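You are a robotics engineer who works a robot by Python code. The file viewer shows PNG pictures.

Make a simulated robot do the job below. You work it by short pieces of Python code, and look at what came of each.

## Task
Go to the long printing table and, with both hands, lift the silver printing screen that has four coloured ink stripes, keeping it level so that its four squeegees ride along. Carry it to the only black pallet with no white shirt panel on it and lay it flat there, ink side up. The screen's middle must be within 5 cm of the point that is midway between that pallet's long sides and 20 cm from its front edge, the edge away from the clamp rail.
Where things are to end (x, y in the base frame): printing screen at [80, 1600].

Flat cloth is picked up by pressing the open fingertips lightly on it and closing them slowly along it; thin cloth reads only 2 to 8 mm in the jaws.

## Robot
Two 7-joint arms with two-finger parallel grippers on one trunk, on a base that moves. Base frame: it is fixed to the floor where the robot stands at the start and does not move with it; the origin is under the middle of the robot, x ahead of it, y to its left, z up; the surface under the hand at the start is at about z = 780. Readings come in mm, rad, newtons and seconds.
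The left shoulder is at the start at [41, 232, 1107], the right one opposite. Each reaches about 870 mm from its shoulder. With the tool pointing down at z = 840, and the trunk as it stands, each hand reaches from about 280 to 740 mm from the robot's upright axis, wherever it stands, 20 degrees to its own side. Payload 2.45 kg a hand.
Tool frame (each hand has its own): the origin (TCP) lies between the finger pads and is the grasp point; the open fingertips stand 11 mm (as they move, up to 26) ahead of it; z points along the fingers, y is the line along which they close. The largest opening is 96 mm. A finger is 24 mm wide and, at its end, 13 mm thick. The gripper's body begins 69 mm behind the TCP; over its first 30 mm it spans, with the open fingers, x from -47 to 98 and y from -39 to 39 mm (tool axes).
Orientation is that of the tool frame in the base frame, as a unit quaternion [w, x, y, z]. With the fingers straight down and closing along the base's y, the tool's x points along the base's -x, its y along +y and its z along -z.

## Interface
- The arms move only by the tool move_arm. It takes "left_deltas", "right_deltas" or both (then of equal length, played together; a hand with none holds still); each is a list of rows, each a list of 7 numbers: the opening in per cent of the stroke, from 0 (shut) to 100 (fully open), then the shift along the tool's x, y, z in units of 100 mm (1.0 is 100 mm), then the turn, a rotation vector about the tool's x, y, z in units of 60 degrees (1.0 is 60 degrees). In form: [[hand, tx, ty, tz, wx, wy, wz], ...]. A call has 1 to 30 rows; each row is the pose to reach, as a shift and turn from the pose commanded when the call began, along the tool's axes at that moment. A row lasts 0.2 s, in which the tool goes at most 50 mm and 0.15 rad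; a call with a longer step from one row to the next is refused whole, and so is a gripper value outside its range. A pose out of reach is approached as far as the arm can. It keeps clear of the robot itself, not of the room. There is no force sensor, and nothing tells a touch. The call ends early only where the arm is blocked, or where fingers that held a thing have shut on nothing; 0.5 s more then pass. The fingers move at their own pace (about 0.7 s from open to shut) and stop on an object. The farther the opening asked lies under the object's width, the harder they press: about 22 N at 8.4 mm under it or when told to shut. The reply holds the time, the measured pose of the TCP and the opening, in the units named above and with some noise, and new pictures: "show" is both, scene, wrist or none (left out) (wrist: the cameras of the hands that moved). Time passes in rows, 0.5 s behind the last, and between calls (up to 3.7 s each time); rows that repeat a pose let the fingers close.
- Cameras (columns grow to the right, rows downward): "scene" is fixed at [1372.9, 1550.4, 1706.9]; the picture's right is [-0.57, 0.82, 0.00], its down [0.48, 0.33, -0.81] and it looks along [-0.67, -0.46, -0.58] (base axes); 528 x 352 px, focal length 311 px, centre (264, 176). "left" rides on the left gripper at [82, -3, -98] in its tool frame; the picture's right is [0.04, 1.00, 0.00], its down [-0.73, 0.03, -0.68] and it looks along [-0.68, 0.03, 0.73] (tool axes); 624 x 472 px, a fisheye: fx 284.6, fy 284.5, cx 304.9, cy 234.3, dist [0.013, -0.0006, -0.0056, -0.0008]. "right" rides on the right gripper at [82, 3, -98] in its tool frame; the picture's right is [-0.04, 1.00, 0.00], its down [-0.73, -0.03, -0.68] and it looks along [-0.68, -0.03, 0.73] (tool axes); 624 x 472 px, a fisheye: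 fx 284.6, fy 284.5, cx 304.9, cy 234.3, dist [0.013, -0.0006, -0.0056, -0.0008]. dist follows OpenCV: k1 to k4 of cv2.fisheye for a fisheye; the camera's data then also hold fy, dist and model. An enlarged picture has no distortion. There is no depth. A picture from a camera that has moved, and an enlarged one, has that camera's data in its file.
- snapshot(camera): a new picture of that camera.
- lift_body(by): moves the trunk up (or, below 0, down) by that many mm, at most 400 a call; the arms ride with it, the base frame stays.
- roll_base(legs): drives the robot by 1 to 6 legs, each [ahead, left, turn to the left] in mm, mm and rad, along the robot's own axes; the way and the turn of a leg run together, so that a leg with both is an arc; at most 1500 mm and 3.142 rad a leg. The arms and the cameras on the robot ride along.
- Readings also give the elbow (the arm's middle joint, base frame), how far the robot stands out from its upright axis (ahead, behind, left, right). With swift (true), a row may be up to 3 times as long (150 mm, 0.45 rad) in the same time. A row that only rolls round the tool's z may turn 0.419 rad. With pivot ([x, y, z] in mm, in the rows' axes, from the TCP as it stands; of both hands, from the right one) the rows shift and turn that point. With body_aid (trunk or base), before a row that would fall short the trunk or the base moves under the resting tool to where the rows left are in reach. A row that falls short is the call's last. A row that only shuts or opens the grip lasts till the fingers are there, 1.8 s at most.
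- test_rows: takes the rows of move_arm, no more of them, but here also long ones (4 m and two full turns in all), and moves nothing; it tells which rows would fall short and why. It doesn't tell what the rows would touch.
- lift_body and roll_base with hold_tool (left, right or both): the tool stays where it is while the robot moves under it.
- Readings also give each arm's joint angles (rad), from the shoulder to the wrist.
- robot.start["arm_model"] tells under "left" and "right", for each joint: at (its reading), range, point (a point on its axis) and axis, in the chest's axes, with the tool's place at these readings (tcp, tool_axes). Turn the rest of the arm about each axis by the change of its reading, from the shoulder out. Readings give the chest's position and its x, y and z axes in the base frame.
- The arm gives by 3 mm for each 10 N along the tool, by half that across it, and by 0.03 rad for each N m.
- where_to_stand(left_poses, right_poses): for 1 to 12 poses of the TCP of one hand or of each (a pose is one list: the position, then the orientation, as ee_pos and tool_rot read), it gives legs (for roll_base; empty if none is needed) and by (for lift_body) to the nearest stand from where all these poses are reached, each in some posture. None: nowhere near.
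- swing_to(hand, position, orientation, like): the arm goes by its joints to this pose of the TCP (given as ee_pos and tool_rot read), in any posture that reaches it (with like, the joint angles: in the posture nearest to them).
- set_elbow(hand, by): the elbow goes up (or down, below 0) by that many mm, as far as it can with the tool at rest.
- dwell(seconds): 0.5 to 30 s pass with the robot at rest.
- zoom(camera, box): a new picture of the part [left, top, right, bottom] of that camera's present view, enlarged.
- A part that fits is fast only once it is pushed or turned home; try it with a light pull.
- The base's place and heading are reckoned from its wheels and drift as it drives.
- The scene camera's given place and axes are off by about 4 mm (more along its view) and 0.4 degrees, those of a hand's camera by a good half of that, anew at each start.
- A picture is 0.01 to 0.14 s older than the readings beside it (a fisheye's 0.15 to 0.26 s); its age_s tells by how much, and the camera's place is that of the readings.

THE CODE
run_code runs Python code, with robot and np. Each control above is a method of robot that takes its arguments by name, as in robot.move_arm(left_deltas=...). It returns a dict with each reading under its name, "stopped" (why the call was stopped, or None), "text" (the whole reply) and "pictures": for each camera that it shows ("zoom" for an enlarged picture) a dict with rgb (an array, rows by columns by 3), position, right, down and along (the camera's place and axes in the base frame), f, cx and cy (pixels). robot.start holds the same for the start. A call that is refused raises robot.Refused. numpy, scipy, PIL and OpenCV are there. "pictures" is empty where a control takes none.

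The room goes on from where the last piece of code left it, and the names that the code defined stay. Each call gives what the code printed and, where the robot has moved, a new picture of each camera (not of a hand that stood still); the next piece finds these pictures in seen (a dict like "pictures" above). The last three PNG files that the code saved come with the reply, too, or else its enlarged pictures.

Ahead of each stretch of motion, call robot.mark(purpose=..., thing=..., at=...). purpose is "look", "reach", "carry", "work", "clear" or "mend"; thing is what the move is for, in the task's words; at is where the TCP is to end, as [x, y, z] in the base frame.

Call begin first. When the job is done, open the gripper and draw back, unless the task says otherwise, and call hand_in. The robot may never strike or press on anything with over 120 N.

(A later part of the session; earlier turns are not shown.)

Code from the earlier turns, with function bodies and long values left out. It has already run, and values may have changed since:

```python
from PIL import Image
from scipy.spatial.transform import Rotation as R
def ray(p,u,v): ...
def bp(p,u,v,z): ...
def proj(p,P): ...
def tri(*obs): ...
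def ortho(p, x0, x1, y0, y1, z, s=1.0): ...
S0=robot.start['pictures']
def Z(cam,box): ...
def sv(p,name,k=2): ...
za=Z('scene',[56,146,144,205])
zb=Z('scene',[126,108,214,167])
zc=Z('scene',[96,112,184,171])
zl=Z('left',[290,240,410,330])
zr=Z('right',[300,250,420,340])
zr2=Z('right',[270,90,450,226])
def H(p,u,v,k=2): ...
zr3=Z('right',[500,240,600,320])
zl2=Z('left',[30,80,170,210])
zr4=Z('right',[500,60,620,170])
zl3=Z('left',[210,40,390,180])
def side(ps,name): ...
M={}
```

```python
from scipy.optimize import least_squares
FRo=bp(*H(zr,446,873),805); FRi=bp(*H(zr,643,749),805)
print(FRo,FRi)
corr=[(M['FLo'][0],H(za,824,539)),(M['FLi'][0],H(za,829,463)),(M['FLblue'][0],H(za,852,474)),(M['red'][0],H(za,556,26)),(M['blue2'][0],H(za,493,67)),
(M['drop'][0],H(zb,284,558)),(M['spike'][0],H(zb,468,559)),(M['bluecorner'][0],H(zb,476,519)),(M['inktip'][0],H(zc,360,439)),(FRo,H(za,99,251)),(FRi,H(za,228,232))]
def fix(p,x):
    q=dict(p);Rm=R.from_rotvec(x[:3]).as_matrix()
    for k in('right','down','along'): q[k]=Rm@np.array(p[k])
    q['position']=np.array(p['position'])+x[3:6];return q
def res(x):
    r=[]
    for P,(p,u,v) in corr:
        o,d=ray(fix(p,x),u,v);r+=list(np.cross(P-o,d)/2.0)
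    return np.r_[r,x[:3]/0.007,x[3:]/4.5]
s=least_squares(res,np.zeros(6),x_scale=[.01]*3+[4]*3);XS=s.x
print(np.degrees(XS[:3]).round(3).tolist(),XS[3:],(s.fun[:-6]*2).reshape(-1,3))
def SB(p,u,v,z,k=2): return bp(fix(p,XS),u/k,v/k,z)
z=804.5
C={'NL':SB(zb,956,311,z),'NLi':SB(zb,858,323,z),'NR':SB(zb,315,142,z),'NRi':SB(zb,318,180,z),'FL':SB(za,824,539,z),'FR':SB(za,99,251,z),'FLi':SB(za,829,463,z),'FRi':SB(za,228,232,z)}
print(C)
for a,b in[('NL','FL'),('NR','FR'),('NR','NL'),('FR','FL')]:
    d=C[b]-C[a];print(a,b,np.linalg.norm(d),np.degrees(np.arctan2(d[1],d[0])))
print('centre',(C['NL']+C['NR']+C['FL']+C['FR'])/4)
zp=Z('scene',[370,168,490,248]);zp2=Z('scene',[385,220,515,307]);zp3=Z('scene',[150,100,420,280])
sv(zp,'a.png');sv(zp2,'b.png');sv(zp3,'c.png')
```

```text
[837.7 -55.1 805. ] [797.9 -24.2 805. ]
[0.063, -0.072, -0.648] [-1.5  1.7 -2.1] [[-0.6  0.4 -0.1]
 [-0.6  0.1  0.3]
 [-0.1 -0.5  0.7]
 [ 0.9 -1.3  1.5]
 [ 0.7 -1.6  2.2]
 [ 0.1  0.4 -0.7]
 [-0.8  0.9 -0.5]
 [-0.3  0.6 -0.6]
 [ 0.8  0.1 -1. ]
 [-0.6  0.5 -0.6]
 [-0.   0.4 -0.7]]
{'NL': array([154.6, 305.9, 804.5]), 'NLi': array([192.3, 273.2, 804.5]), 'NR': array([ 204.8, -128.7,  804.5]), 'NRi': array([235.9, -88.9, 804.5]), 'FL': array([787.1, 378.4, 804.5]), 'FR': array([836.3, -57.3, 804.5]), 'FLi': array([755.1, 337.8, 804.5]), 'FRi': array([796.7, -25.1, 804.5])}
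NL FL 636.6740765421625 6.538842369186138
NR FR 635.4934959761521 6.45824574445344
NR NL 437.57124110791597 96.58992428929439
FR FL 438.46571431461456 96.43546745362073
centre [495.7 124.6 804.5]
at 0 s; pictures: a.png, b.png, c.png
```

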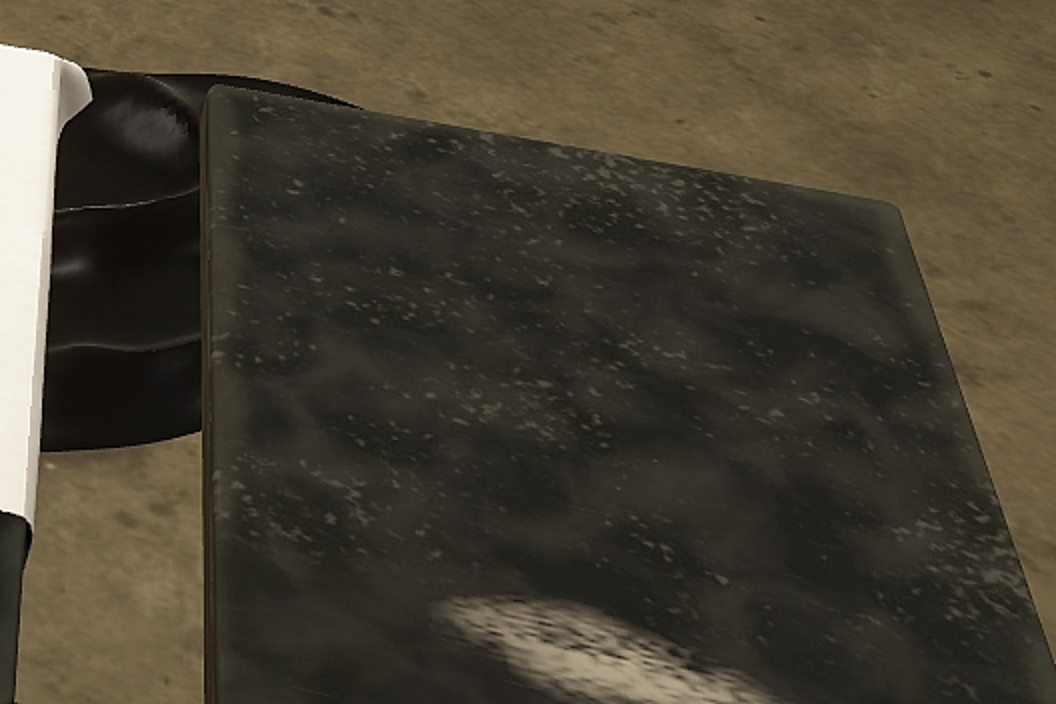

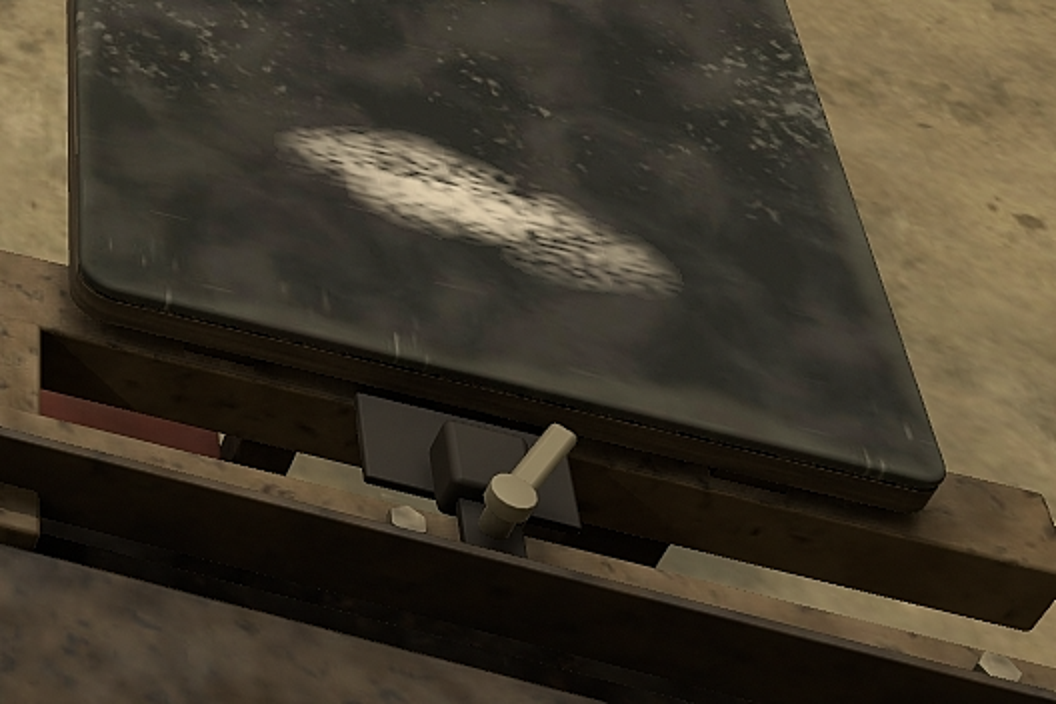

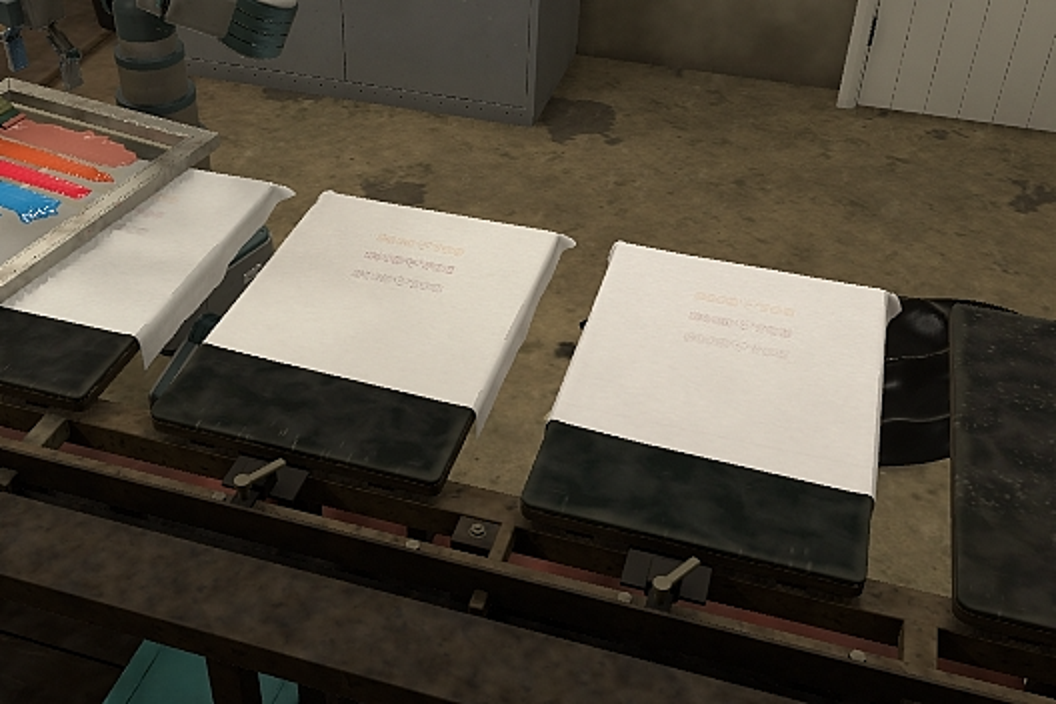

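```python
zs=Z('scene',[350,165,438,224]);zs2=Z('scene',[265,160,353,219]);zs3=Z('scene',[170,130,290,210])
def svg(p,name,g=0.6,k=2):
    a=(255*(p['rgb']/255.)**g).astype(np.uint8);im=Image.fromarray(a);im.resize((im.width*k,im.height*k),Image.BICUBIC).save(name)
svg(zs,'a.png');svg(zs2,'b.png');svg(zs3,'c.png')
P={'NR':SB(zp,208,83,780),'NL':SB(zp,899,204,780),'FR':SB(zp2,78,284,780),'FL':SB(zp2,950,487,780)}
print(P)
for a,b in[('NL','FL'),('NR','FR'),('NR','NL'),('FR','FL')]:
    d=P[b]-P[a];print(a,b,np.linalg.norm(d),np.degrees(np.arctan2(d[1],d[0])))
```

```text
{'NR': array([ -61.8, 1385.6,  780. ]), 'NL': array([-156.7, 1729.3,  780. ]), 'FR': array([ 448. , 1525.9,  780. ]), 'FL': array([ 351.9, 1868.2,  780. ])}
NL FL 527.2576530757547 15.277608370993057
NR FR 528.7684570078347 15.389864009480046
NR NL 356.5374025980541 105.43360183686907
FR FL 355.50875625769174 105.67738229737515
at 0 s; pictures: a.png, b.png, c.png
```

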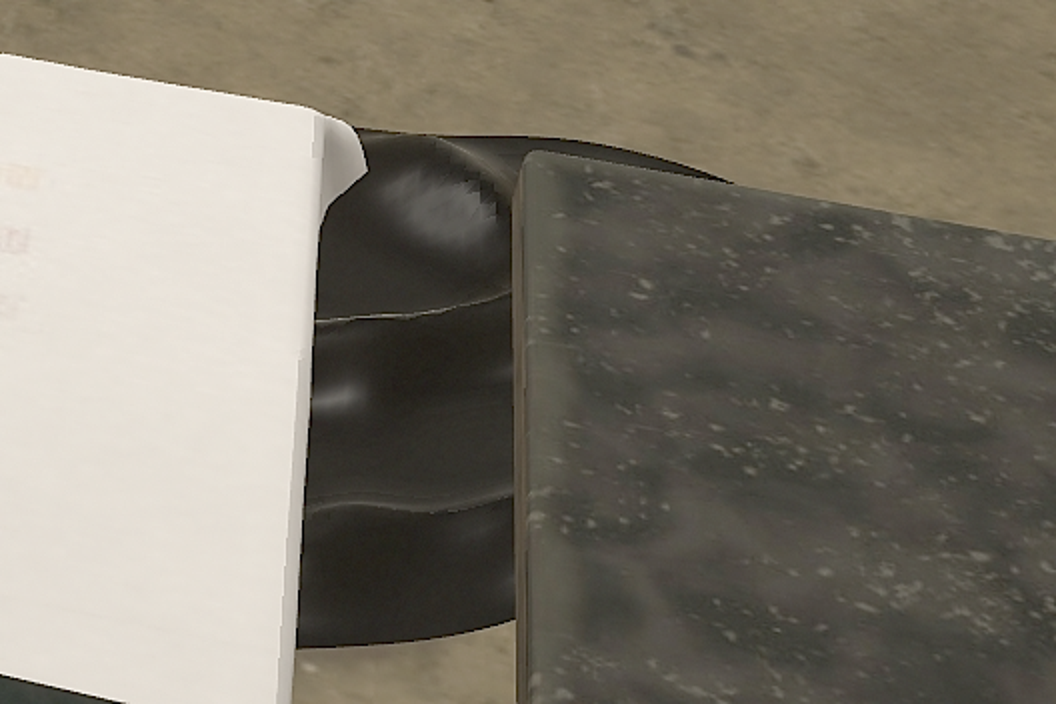

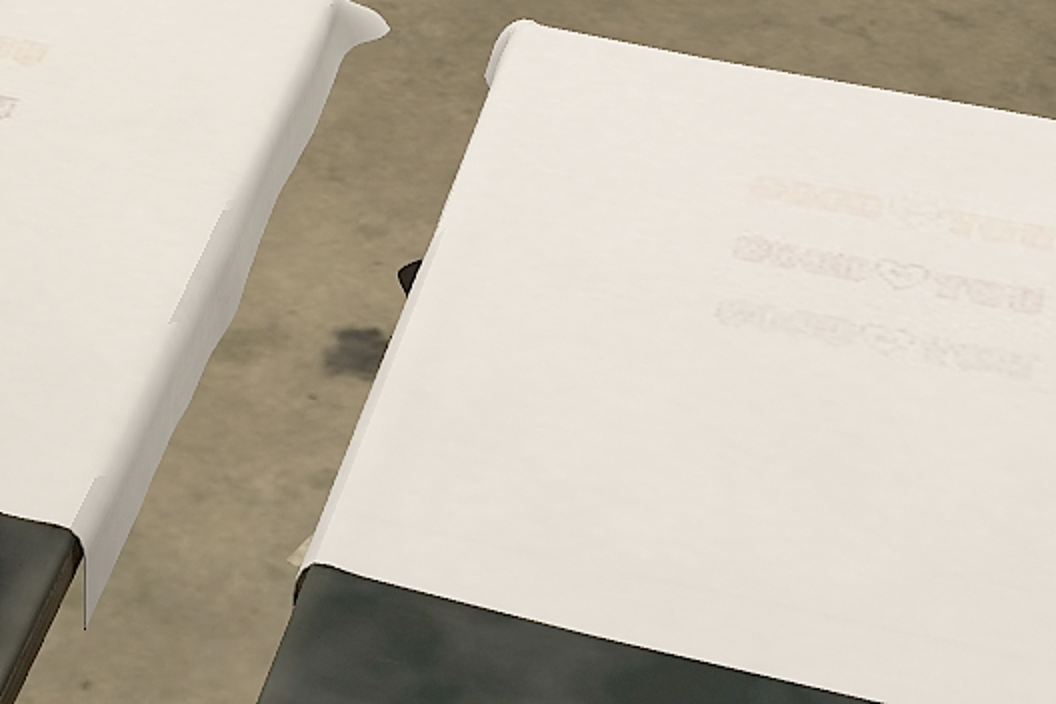

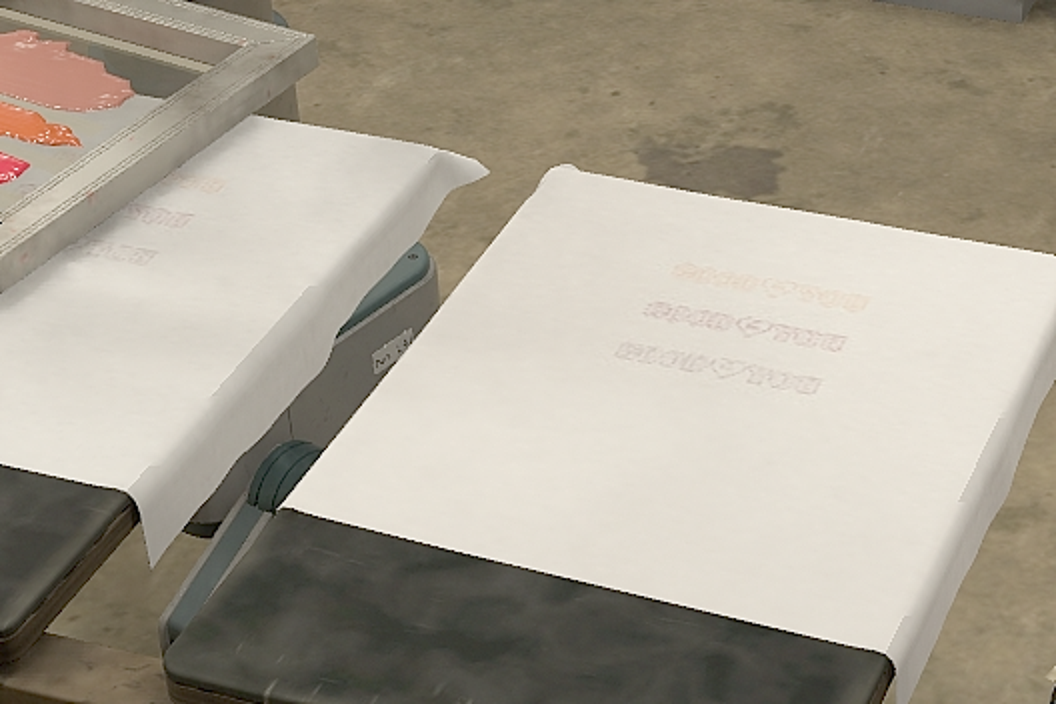

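```python
pts={'botL':(zs,298,648),'botM':(zs,420,640),'botR':(zs,514,620),'seam2':(zs,410,510),'seam1':(zs,410,315),'topL':(zs,360,128),'topM':(zs,550,137),'topR':(zs,735,183),'tri':(zs2,398,272),'tritop':(zs2,421,259),'beige':(zs2,290,560)}
for k,(p,u,v) in pts.items():
    print(k,[SB(p,u,v,z)[:2] for z in (0,100,200,300,400,500,600)])
print('base top corner',[SB(zs3,425,250,z)[:2] for z in (200,250,300,350,400)])
print('base bottom',[SB(zs3,200,535,z)[:2] for z in (0,30,60,100)])
sc=fix(S0['scene'],XS)
a=ortho(sc,-2600,1000,-1200,2800,0,3.2)
Image.fromarray((255*(a/255.)**0.7).astype(np.uint8)).save('a.png')
zq=Z('scene',[408,60,528,180]);svg(zq,'b.png')
zq2=Z('scene',[20,200,290,352]);svg(zq2,'c.png')
```

```text
botL [array([-610.4, 1276.7]), array([-494.2, 1292.8]), array([-377.9, 1309. ]), array([-261.7, 1325.1]), array([-145.4, 1341.3]), array([ -29.2, 1357.5]), array([  87.1, 1373.6])]
botM [array([-663.2, 1341.5]), array([-543.8, 1353.9]), array([-424.5, 1366.2]), array([-305.1, 1378.6]), array([-185.8, 1390.9]), array([ -66.4, 1403.3]), array([  52.9, 1415.6])]
botR [array([-717.6, 1388. ]), array([-595. , 1397.6]), array([-472.5, 1407.2]), array([-350. , 1416.9]), array([-227.4, 1426.5]), array([-104.9, 1436.1]), array([  17.6, 1445.8])]
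seam2 [array([-790.2, 1297.6]), array([-663.4, 1312.5]), array([-536.6, 1327.4]), array([-409.8, 1342.4]), array([-283. , 1357.3]), array([-156.2, 1372.2]), array([ -29.4, 1387.2])]
seam1 [array([-1008.7,  1233.3]), array([-869.1, 1252. ]), array([-729.5, 1270.7]), array([-589.8, 1289.4]), array([-450.2, 1308.1]), array([-310.6, 1326.8]), array([-171. , 1345.5])]
topL [array([-1226.5,  1129.9]), array([-1074.1,  1154.6]), array([-921.7, 1179.4]), array([-769.3, 1204.2]), array([-616.9, 1229. ]), array([-464.5, 1253.7]), array([-312.1, 1278.5])]
topM [array([-1297.9,  1258.2]), array([-1141.3,  1275.4]), array([-984.7, 1292.7]), array([-828.1, 1309.9]), array([-671.5, 1327.2]), array([-515. , 1344.4]), array([-358.4, 1361.7])]
topR [array([-1315.2,  1394. ]), array([-1157.6,  1403.3]), array([-1000. ,  1412.6]), array([-842.4, 1421.9]), array([-684.8, 1431.1]), array([-527.2, 1440.4]), array([-369.6, 1449.7])]
tri [array([-697.3,  541.4]), array([-576. ,  600.7]), array([-454.6,  660. ]), array([-333.3,  719.3]), array([-211.9,  778.6]), array([-90.6, 837.8]), array([ 30.8, 897.1])]
tritop [array([-721.9,  548.1]), array([-599.2,  607. ]), array([-476.4,  665.9]), array([-353.6,  724.7]), array([-230.8,  783.6]), array([-108. ,  842.5]), array([ 14.8, 901.4])]
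beige [array([-361.5,  640.4]), array([-259.8,  693.9]), array([-158.2,  747.4]), array([-56.5, 800.9]), array([ 45.1, 854.3]), array([146.8, 907.8]), array([248.4, 961.3])]
base top corner [array([-376.4, -117.8]), array([-318.3,  -62.3]), array([-260.3,   -6.9]), array([-202.2,   48.6]), array([-144.1,  104.1])]
base bottom [array([ -73.3, -175.9]), array([ -47.9, -145.5]), array([ -22.5, -115.1]), array([ 11.4, -74.6])]
at 0 s; pictures: a.png, b.png, c.png
```

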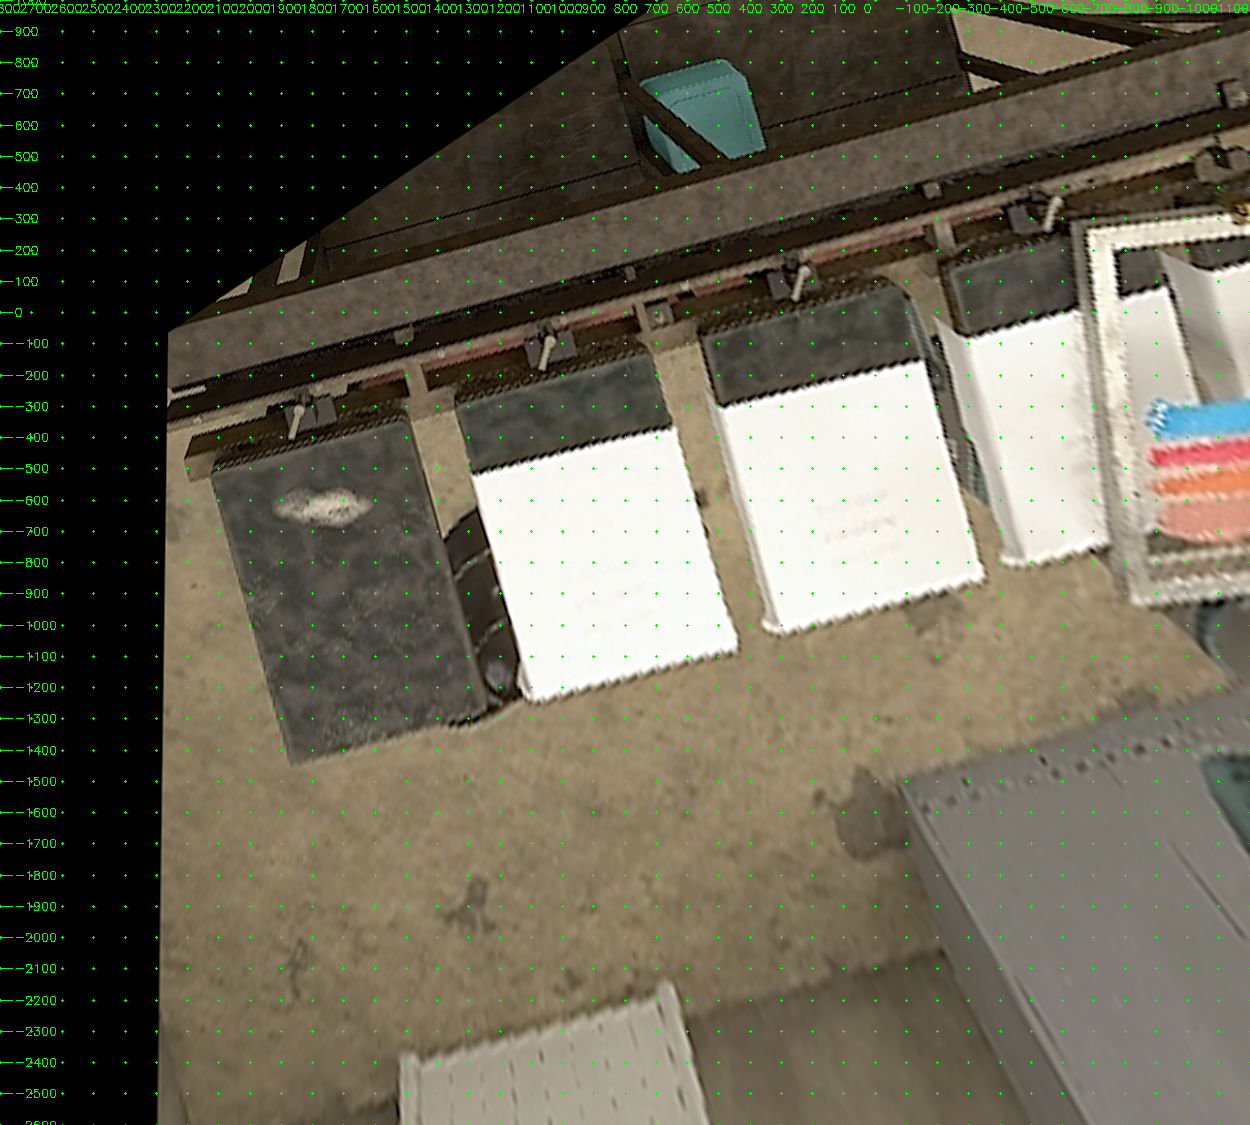

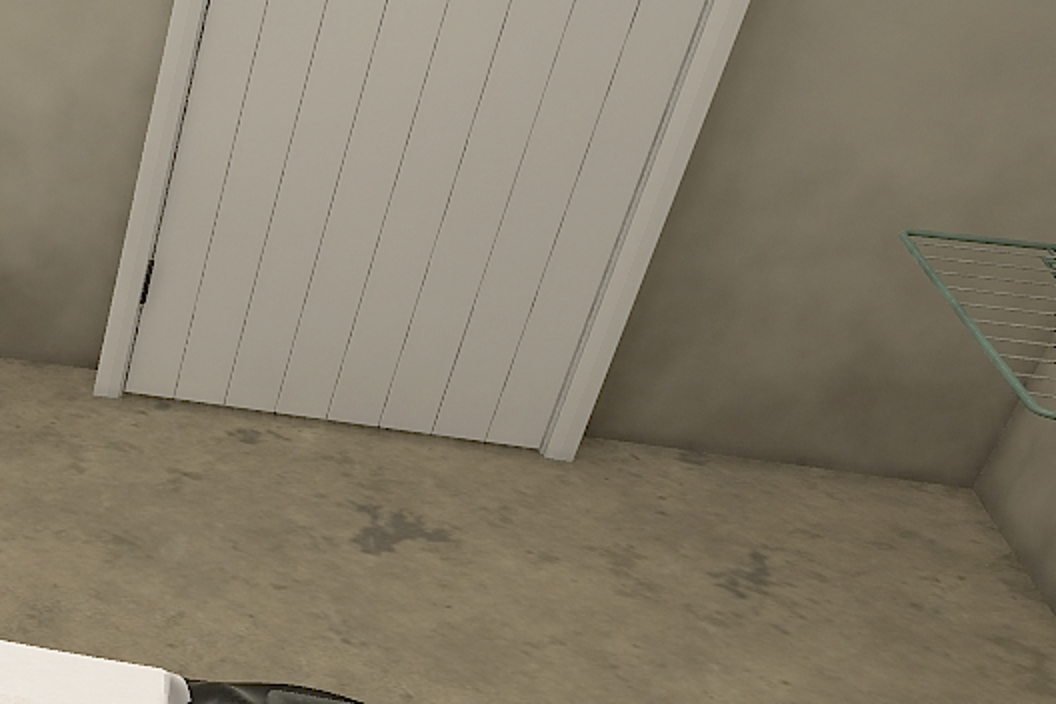

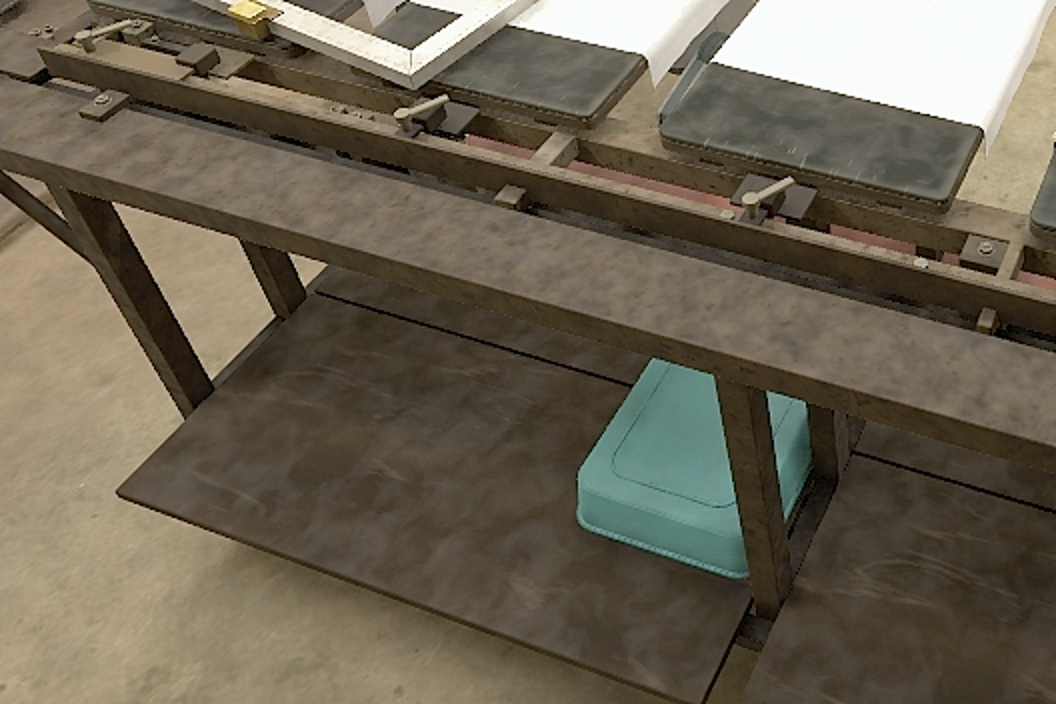

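```python
def Rq(q): return R.from_quat([q[1],q[2],q[3],q[0]])
def qR(r): q=r.as_quat();return [q[3],q[0],q[1],q[2]]
DOWN=R.from_quat([0,1,0,0])
def Ryaw(d): return R.from_euler('z',d,degrees=True)*DOWN
def rows(cur,poses,grips):
    p0,r0=cur;out=[]
    for (p,r),g in zip(poses,grips):
        out.append([float(g)]+(r0.inv().apply(np.array(p)-p0)/100).tolist()+((r0.inv()*r).as_rotvec()/(np.pi/3)).tolist())
    return out
def ease(n): 
    t=np.arange(1,n+1)/n;return (1-np.cos(np.pi*t))/2
def line(a,b,n):
    rv=(a[1].inv()*b[1]).as_rotvec()
    return [(a[0]+(np.array(b[0])-a[0])*s,a[1]*R.from_rotvec(rv*s)) for s in ease(n)]
def pose(st,h): return (np.array(st[h+'_ee_pos'],float),Rq(st[h+'_tool_rot']))
st=robot.start
cen=np.array([495.7,124.6,0]);ang=6.5
es=np.array([np.cos(np.radians(ang)),np.sin(np.radians(ang)),0]);et=np.array([-es[1],es[0],0])
cur=pose(st,'left')
tgt=(np.array([400,300,985.]),Ryaw(68))
rw=rows(cur,line(cur,tgt,13),[100]*13)
print(robot.test_rows(left_deltas=rw)['text'])
robot.mark(purpose='look',thing='floor in front of the black pallet, where the base must stand',at=tgt[0].tolist())
st=robot.move_arm(left_deltas=rw,show='both');print(st['text'])
cmdL=tgt
L1=st['pictures']['left']
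```

```text
every row is in reach
t: 3.1
left_ee_pos: [400.3, 301.2, 984.6]
left_tool_rot: [0.002, -0.56, 0.829, -0.001]
left_finger_gap: 95.8
left_joint angles: [1.62, 1.169, -1.23, 2.14, 1.707, -1.827, 2.173]
left_elbow: [201.5, 536.9, 1107.8]
right_ee_pos: [475.7, -110.8, 954.1]
right_tool_rot: [-0.001, 0.0, 1.0, -0.001]
right_finger_gap: 96.0
right_joint angles: [1.417, 0.517, -1.079, 1.834, -1.702, 1.976, -1.906]
right_elbow: [347.6, -378.9, 1044.8]
left joints allow a turn about the tool's z of: [5.061, -0.873]
trunk travel left (down, up): [-275.0, 291.0]
robot x, y, heading: [1.1, 0.4, 0.003]
stands out: [523.0, 276.0, 612.0, 452.0]
chest position: [26.3, 1.1, 1107.3]
chest axes: [[0.9948, -0.0001, -0.102], [0.0, 1.0, -0.0013], [0.102, 0.0013, 0.9948]]
at 3 s; pictures: scene, left
```

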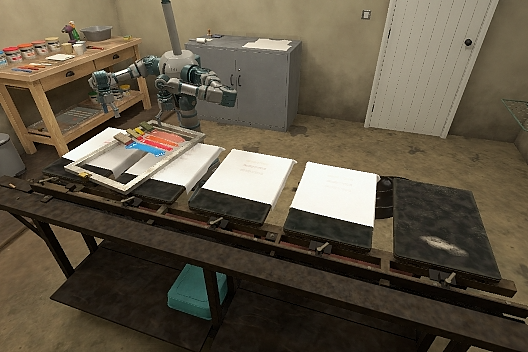

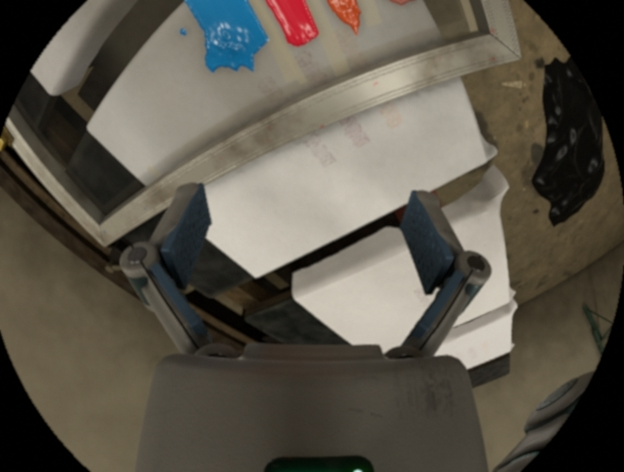

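```python
zk=Z('left',[500,50,624,230]);svg(zk,'a.png',0.55)
a=ortho(L1,-1600,400,0,2200,0,2.2)
Image.fromarray((255*(a/255.)**0.6).astype(np.uint8)).save('b.png')
zp4=Z('scene',[260,140,440,260])
a=ortho(fix(zp4,XS),-1600,400,0,2200,0,2.2)
Image.fromarray((255*(a/255.)**0.6).astype(np.uint8)).save('c.png')
```

```text
at 3 s; pictures: a.png, b.png, c.png
```

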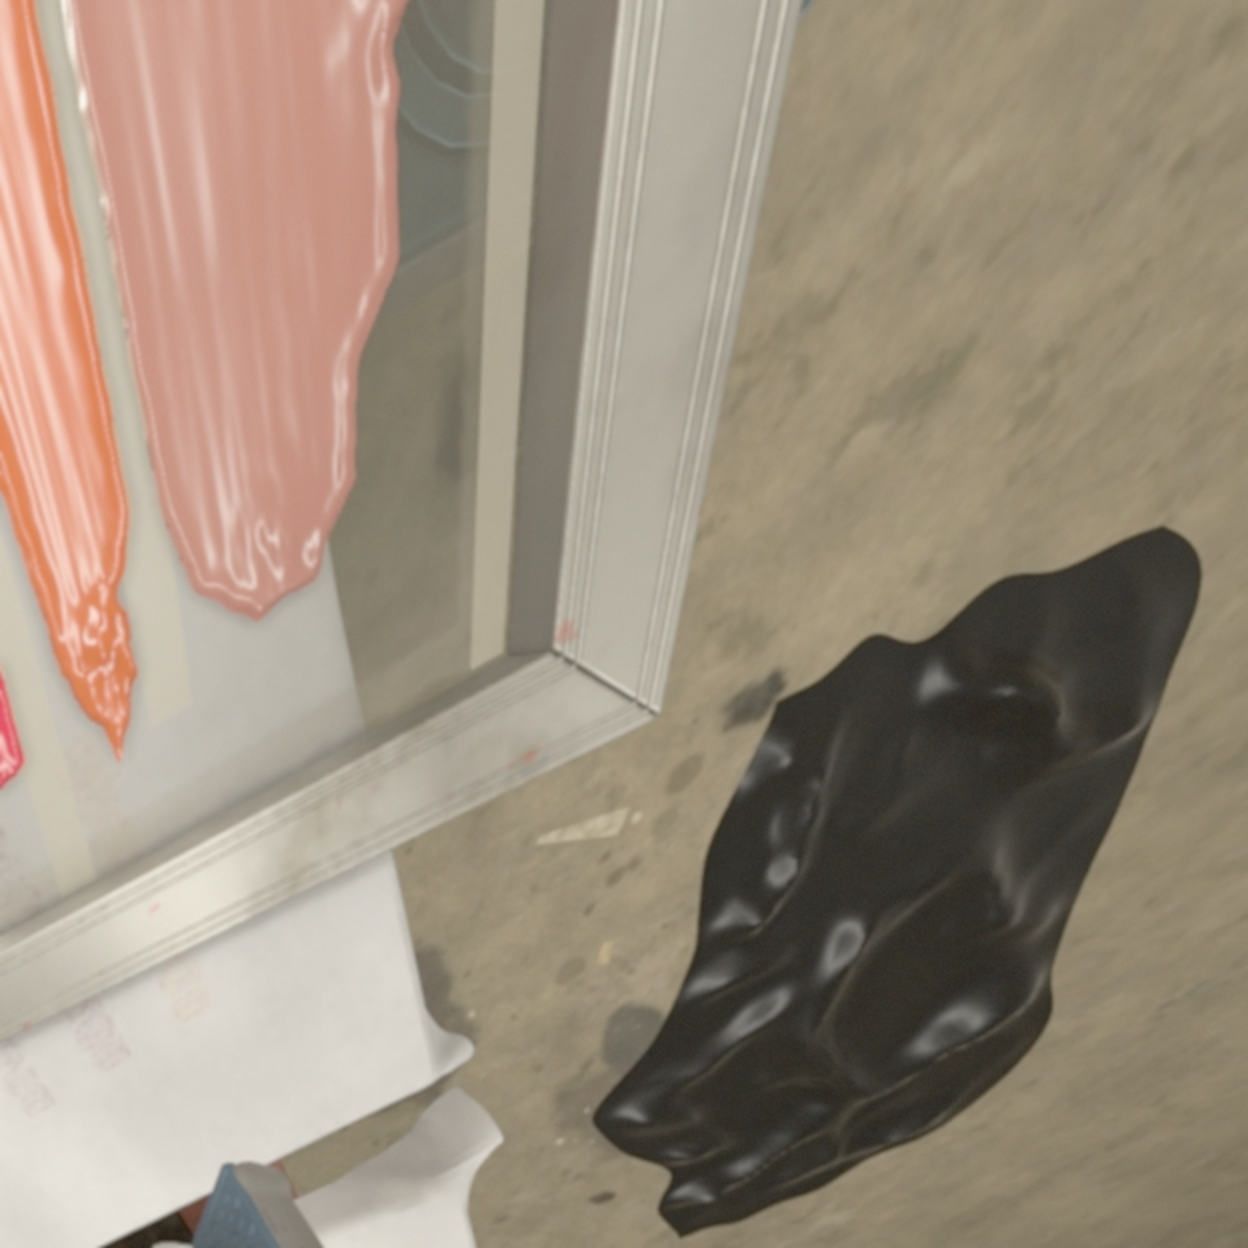

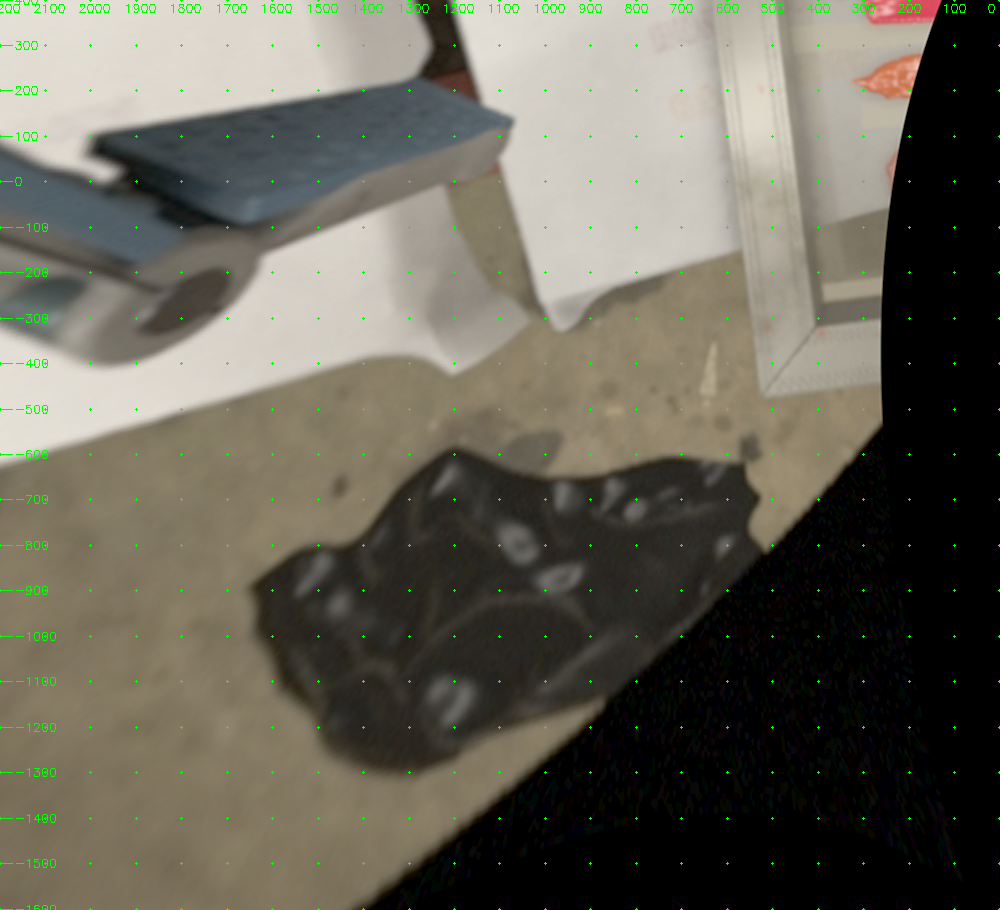

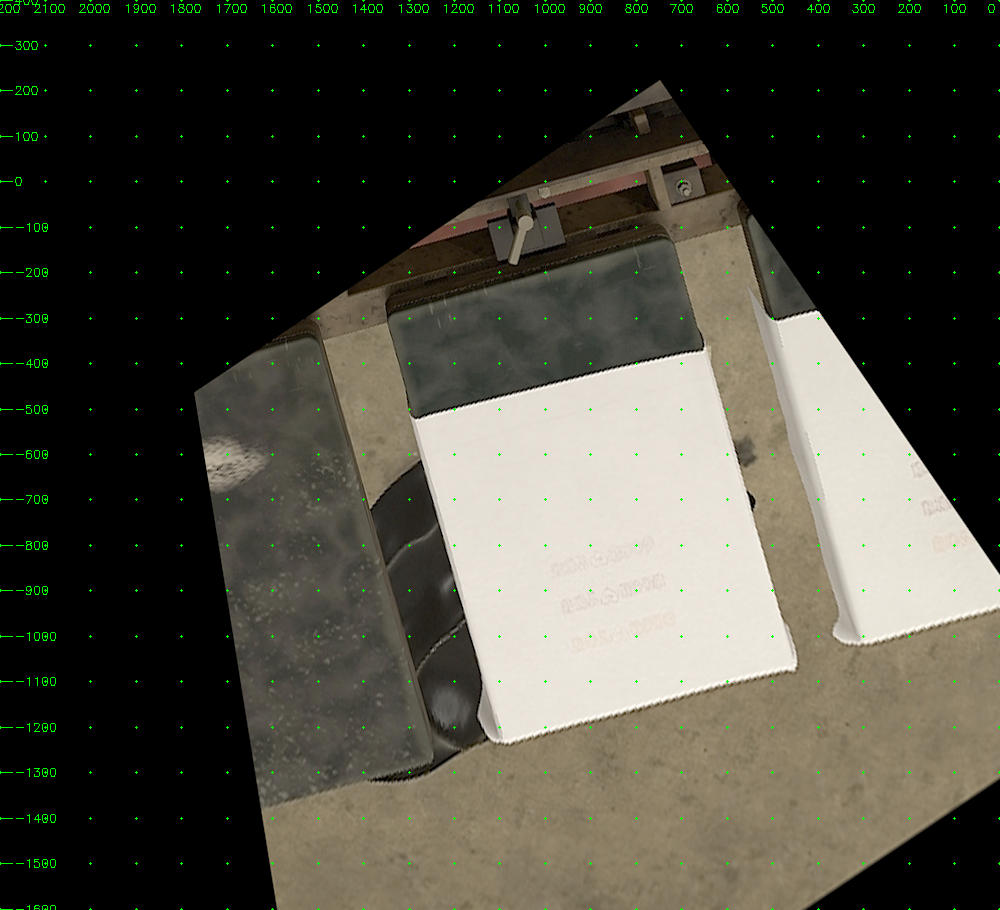

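```python
zt=Z('scene',[120,45,255,135]);svg(zt,'a.png',0.7)
zk2=Z('left',[430,0,560,90]);svg(zk2,'b.png',0.6)
print('NL from left cam',bp(*H(zk,660,714),804.5),bp(*H(zk,553,650),804.5))
print('col ring L/R', [SB(zb,u,v,z)[:2] for u,v in[(642,200),(888,190)] for z in (550,600,650,700)])
print('col ring upper', [SB(zb,u,v,z)[:2] for u,v in[(640,68),(852,55)] for z in (650,700,750,800)])
print('clamp knob',tri(H(zl,912,940),H(zr3,486,656)),'lever tip',tri(H(zl,1038,778),H(zr3,627,563)))
print('target clamp knob',SB(zp2,513,490,802),'lever tip',SB(zp2,563,428,802),'block',[SB(zp2,450,419,z) for z in (760,770,780)])
print('block',tri(H(zl,800,745),(fix(za,XS),822/2,632/2)),tri(H(zl,800,745),(fix(za,XS),858/2,607/2)))
print('bracket',[SB(za,u,v,812) for u,v in [(268,340),(330,366),(387,334),(322,309)]], SB(za,360,433,782))
Image.fromarray(ortho(L1,100,900,100,700,804.5,1)).save('c.png')
```

```text
NL from left cam [154.9 300.3 804.5] [194.1 270.  804.5]
col ring L/R [array([-189.9, -340.2]), array([-122.3, -258.3]), array([ -54.7, -176.3]), array([ 12.9, -94.4]), array([-297. , -208.8]), array([-224.7, -132.5]), array([-152.5,  -56.3]), array([-80.3,  19.9])]
col ring upper [array([-196.1, -326.4]), array([-121.8, -237.4]), array([ -47.5, -148.3]), array([ 26.8, -59.3]), array([-292.2, -221.6]), array([-213.3, -137.5]), array([-134.5,  -53.4]), array([-55.6,  30.6])]
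clamp knob (array([831.6, 426.4, 801.6]), [0.8542315950953135, 0.8542315950954285]) lever tip (array([782.6, 441. , 795.6]), [1.4151756903795876, 1.4151756903798316])
target clamp knob [ 480.2 1708.3  802. ] lever tip [ 433.9 1721.3  802. ] block [array([ 413.3, 1686.1,  760. ]), array([ 423.5, 1684.7,  770. ]), array([ 433.6, 1683.2,  780. ])]
block (array([804.9, 398.6, 776.8]), [5.165208239826172, 5.165208239825975]) (array([791.8, 398. , 782. ]), [0.8065916827095372, 0.8065916827095874])
bracket [array([837.3,  80.7, 812. ]), array([833.5, 119.9, 812. ]), array([807.2, 117.8, 812. ]), array([811.9,  77.8, 812. ])] [835.6 127.6 782. ]
at 3 s; pictures: a.png, b.png, c.png
```

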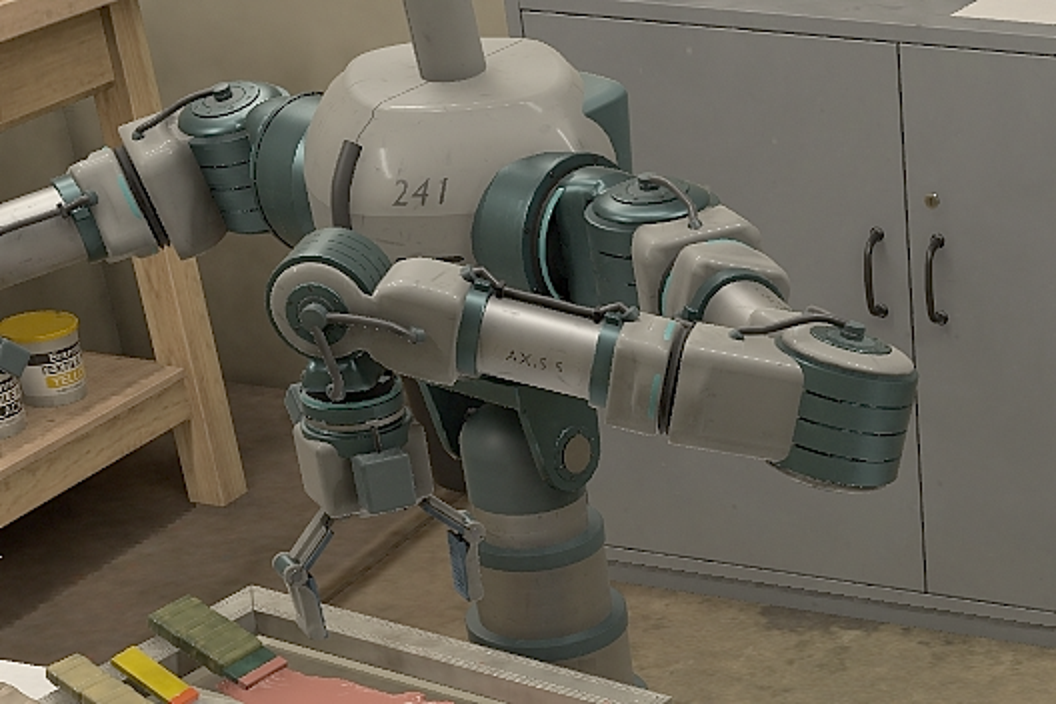

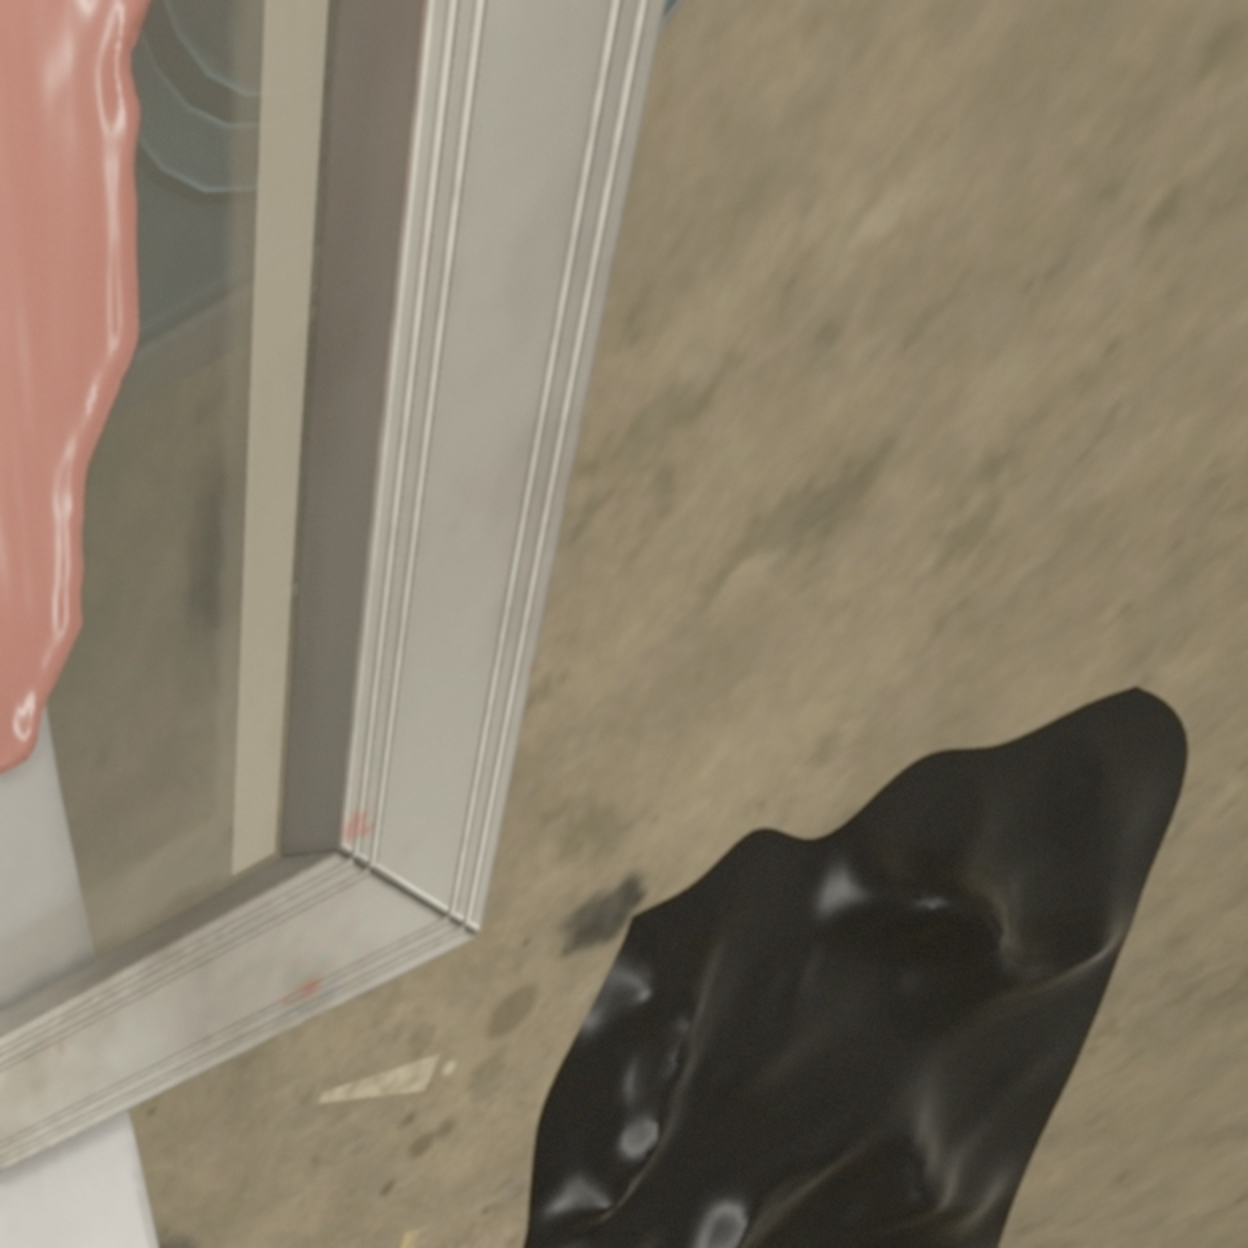

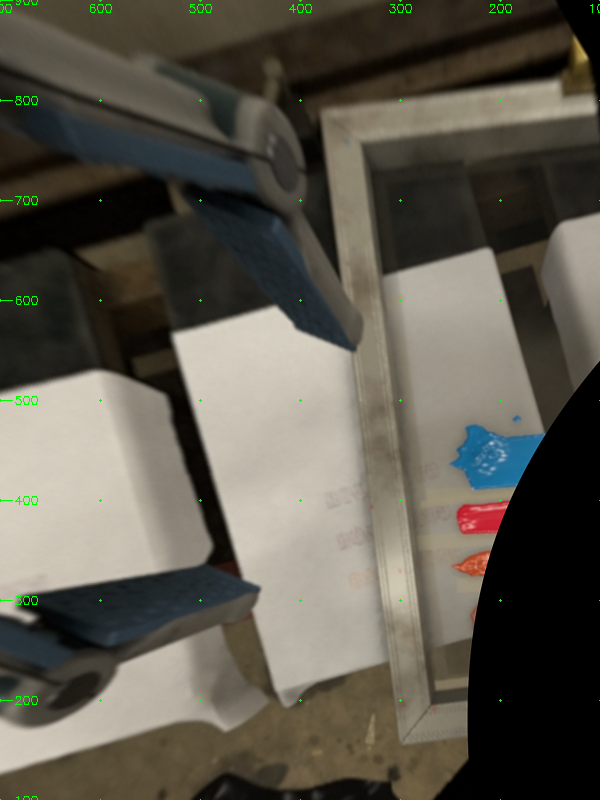

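```python
TA=15.4
ea=np.array([np.cos(np.radians(TA)),np.sin(np.radians(TA)),0]);eb=np.array([-ea[1],ea[0],0])
def ab(P): return np.array([P@ea,P@eb,P[2]])
for nm,(u,v) in {'shelf far corner':(117,495),'far leg':(205,400),'near leg':(295,310),'shelf vis end':(335,262),'mid near leg':(830,480),'mid end':(865,422)}.items():
    print(nm,[ab(SB(zq2,u,v,z)) for z in (0,100,200,300)])
g1=Z('left',[300,160,500,290]);svg(g1,'a.png',0.45)
g2=Z('left',[40,0,160,130]);svg(g2,'b.png',0.45)
g3=Z('right',[30,30,330,350]);svg(g3,'c.png',0.55)
```

```text
shelf far corner [array([1098.2, -452. ,    0. ]), array([1135.5, -359. ,  100. ]), array([1172.8, -266.1,  200. ]), array([1210.2, -173.2,  300. ])]
far leg [array([ 915.8, -461.8,   -0. ]), array([ 963.8, -368.3,  100. ]), array([1011.8, -274.8,  200. ]), array([1059.8, -181.3,  300. ])]
near leg [array([ 711.6, -461.3,    0. ]), array([ 771.6, -367.8,  100. ]), array([ 831.6, -274.3,  200. ]), array([ 891.6, -180.9,  300. ])]
shelf vis end [array([ 594.1, -475.2,    0. ]), array([ 660.9, -380.9,  100. ]), array([ 727.8, -286.6,  200. ]), array([ 794.7, -192.3,  300. ])]
mid near leg [array([723.1, 589.1,   0. ]), array([782.4, 620.9, 100. ]), array([841.7, 652.8, 200. ]), array([901.1, 684.6, 300. ])]
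mid end [array([606.3, 601.4,   0. ]), array([672.5, 632.5, 100. ]), array([738.6, 663.6, 200. ]), array([804.8, 694.8, 300. ])]
at 3 s; pictures: a.png, b.png, c.png
```

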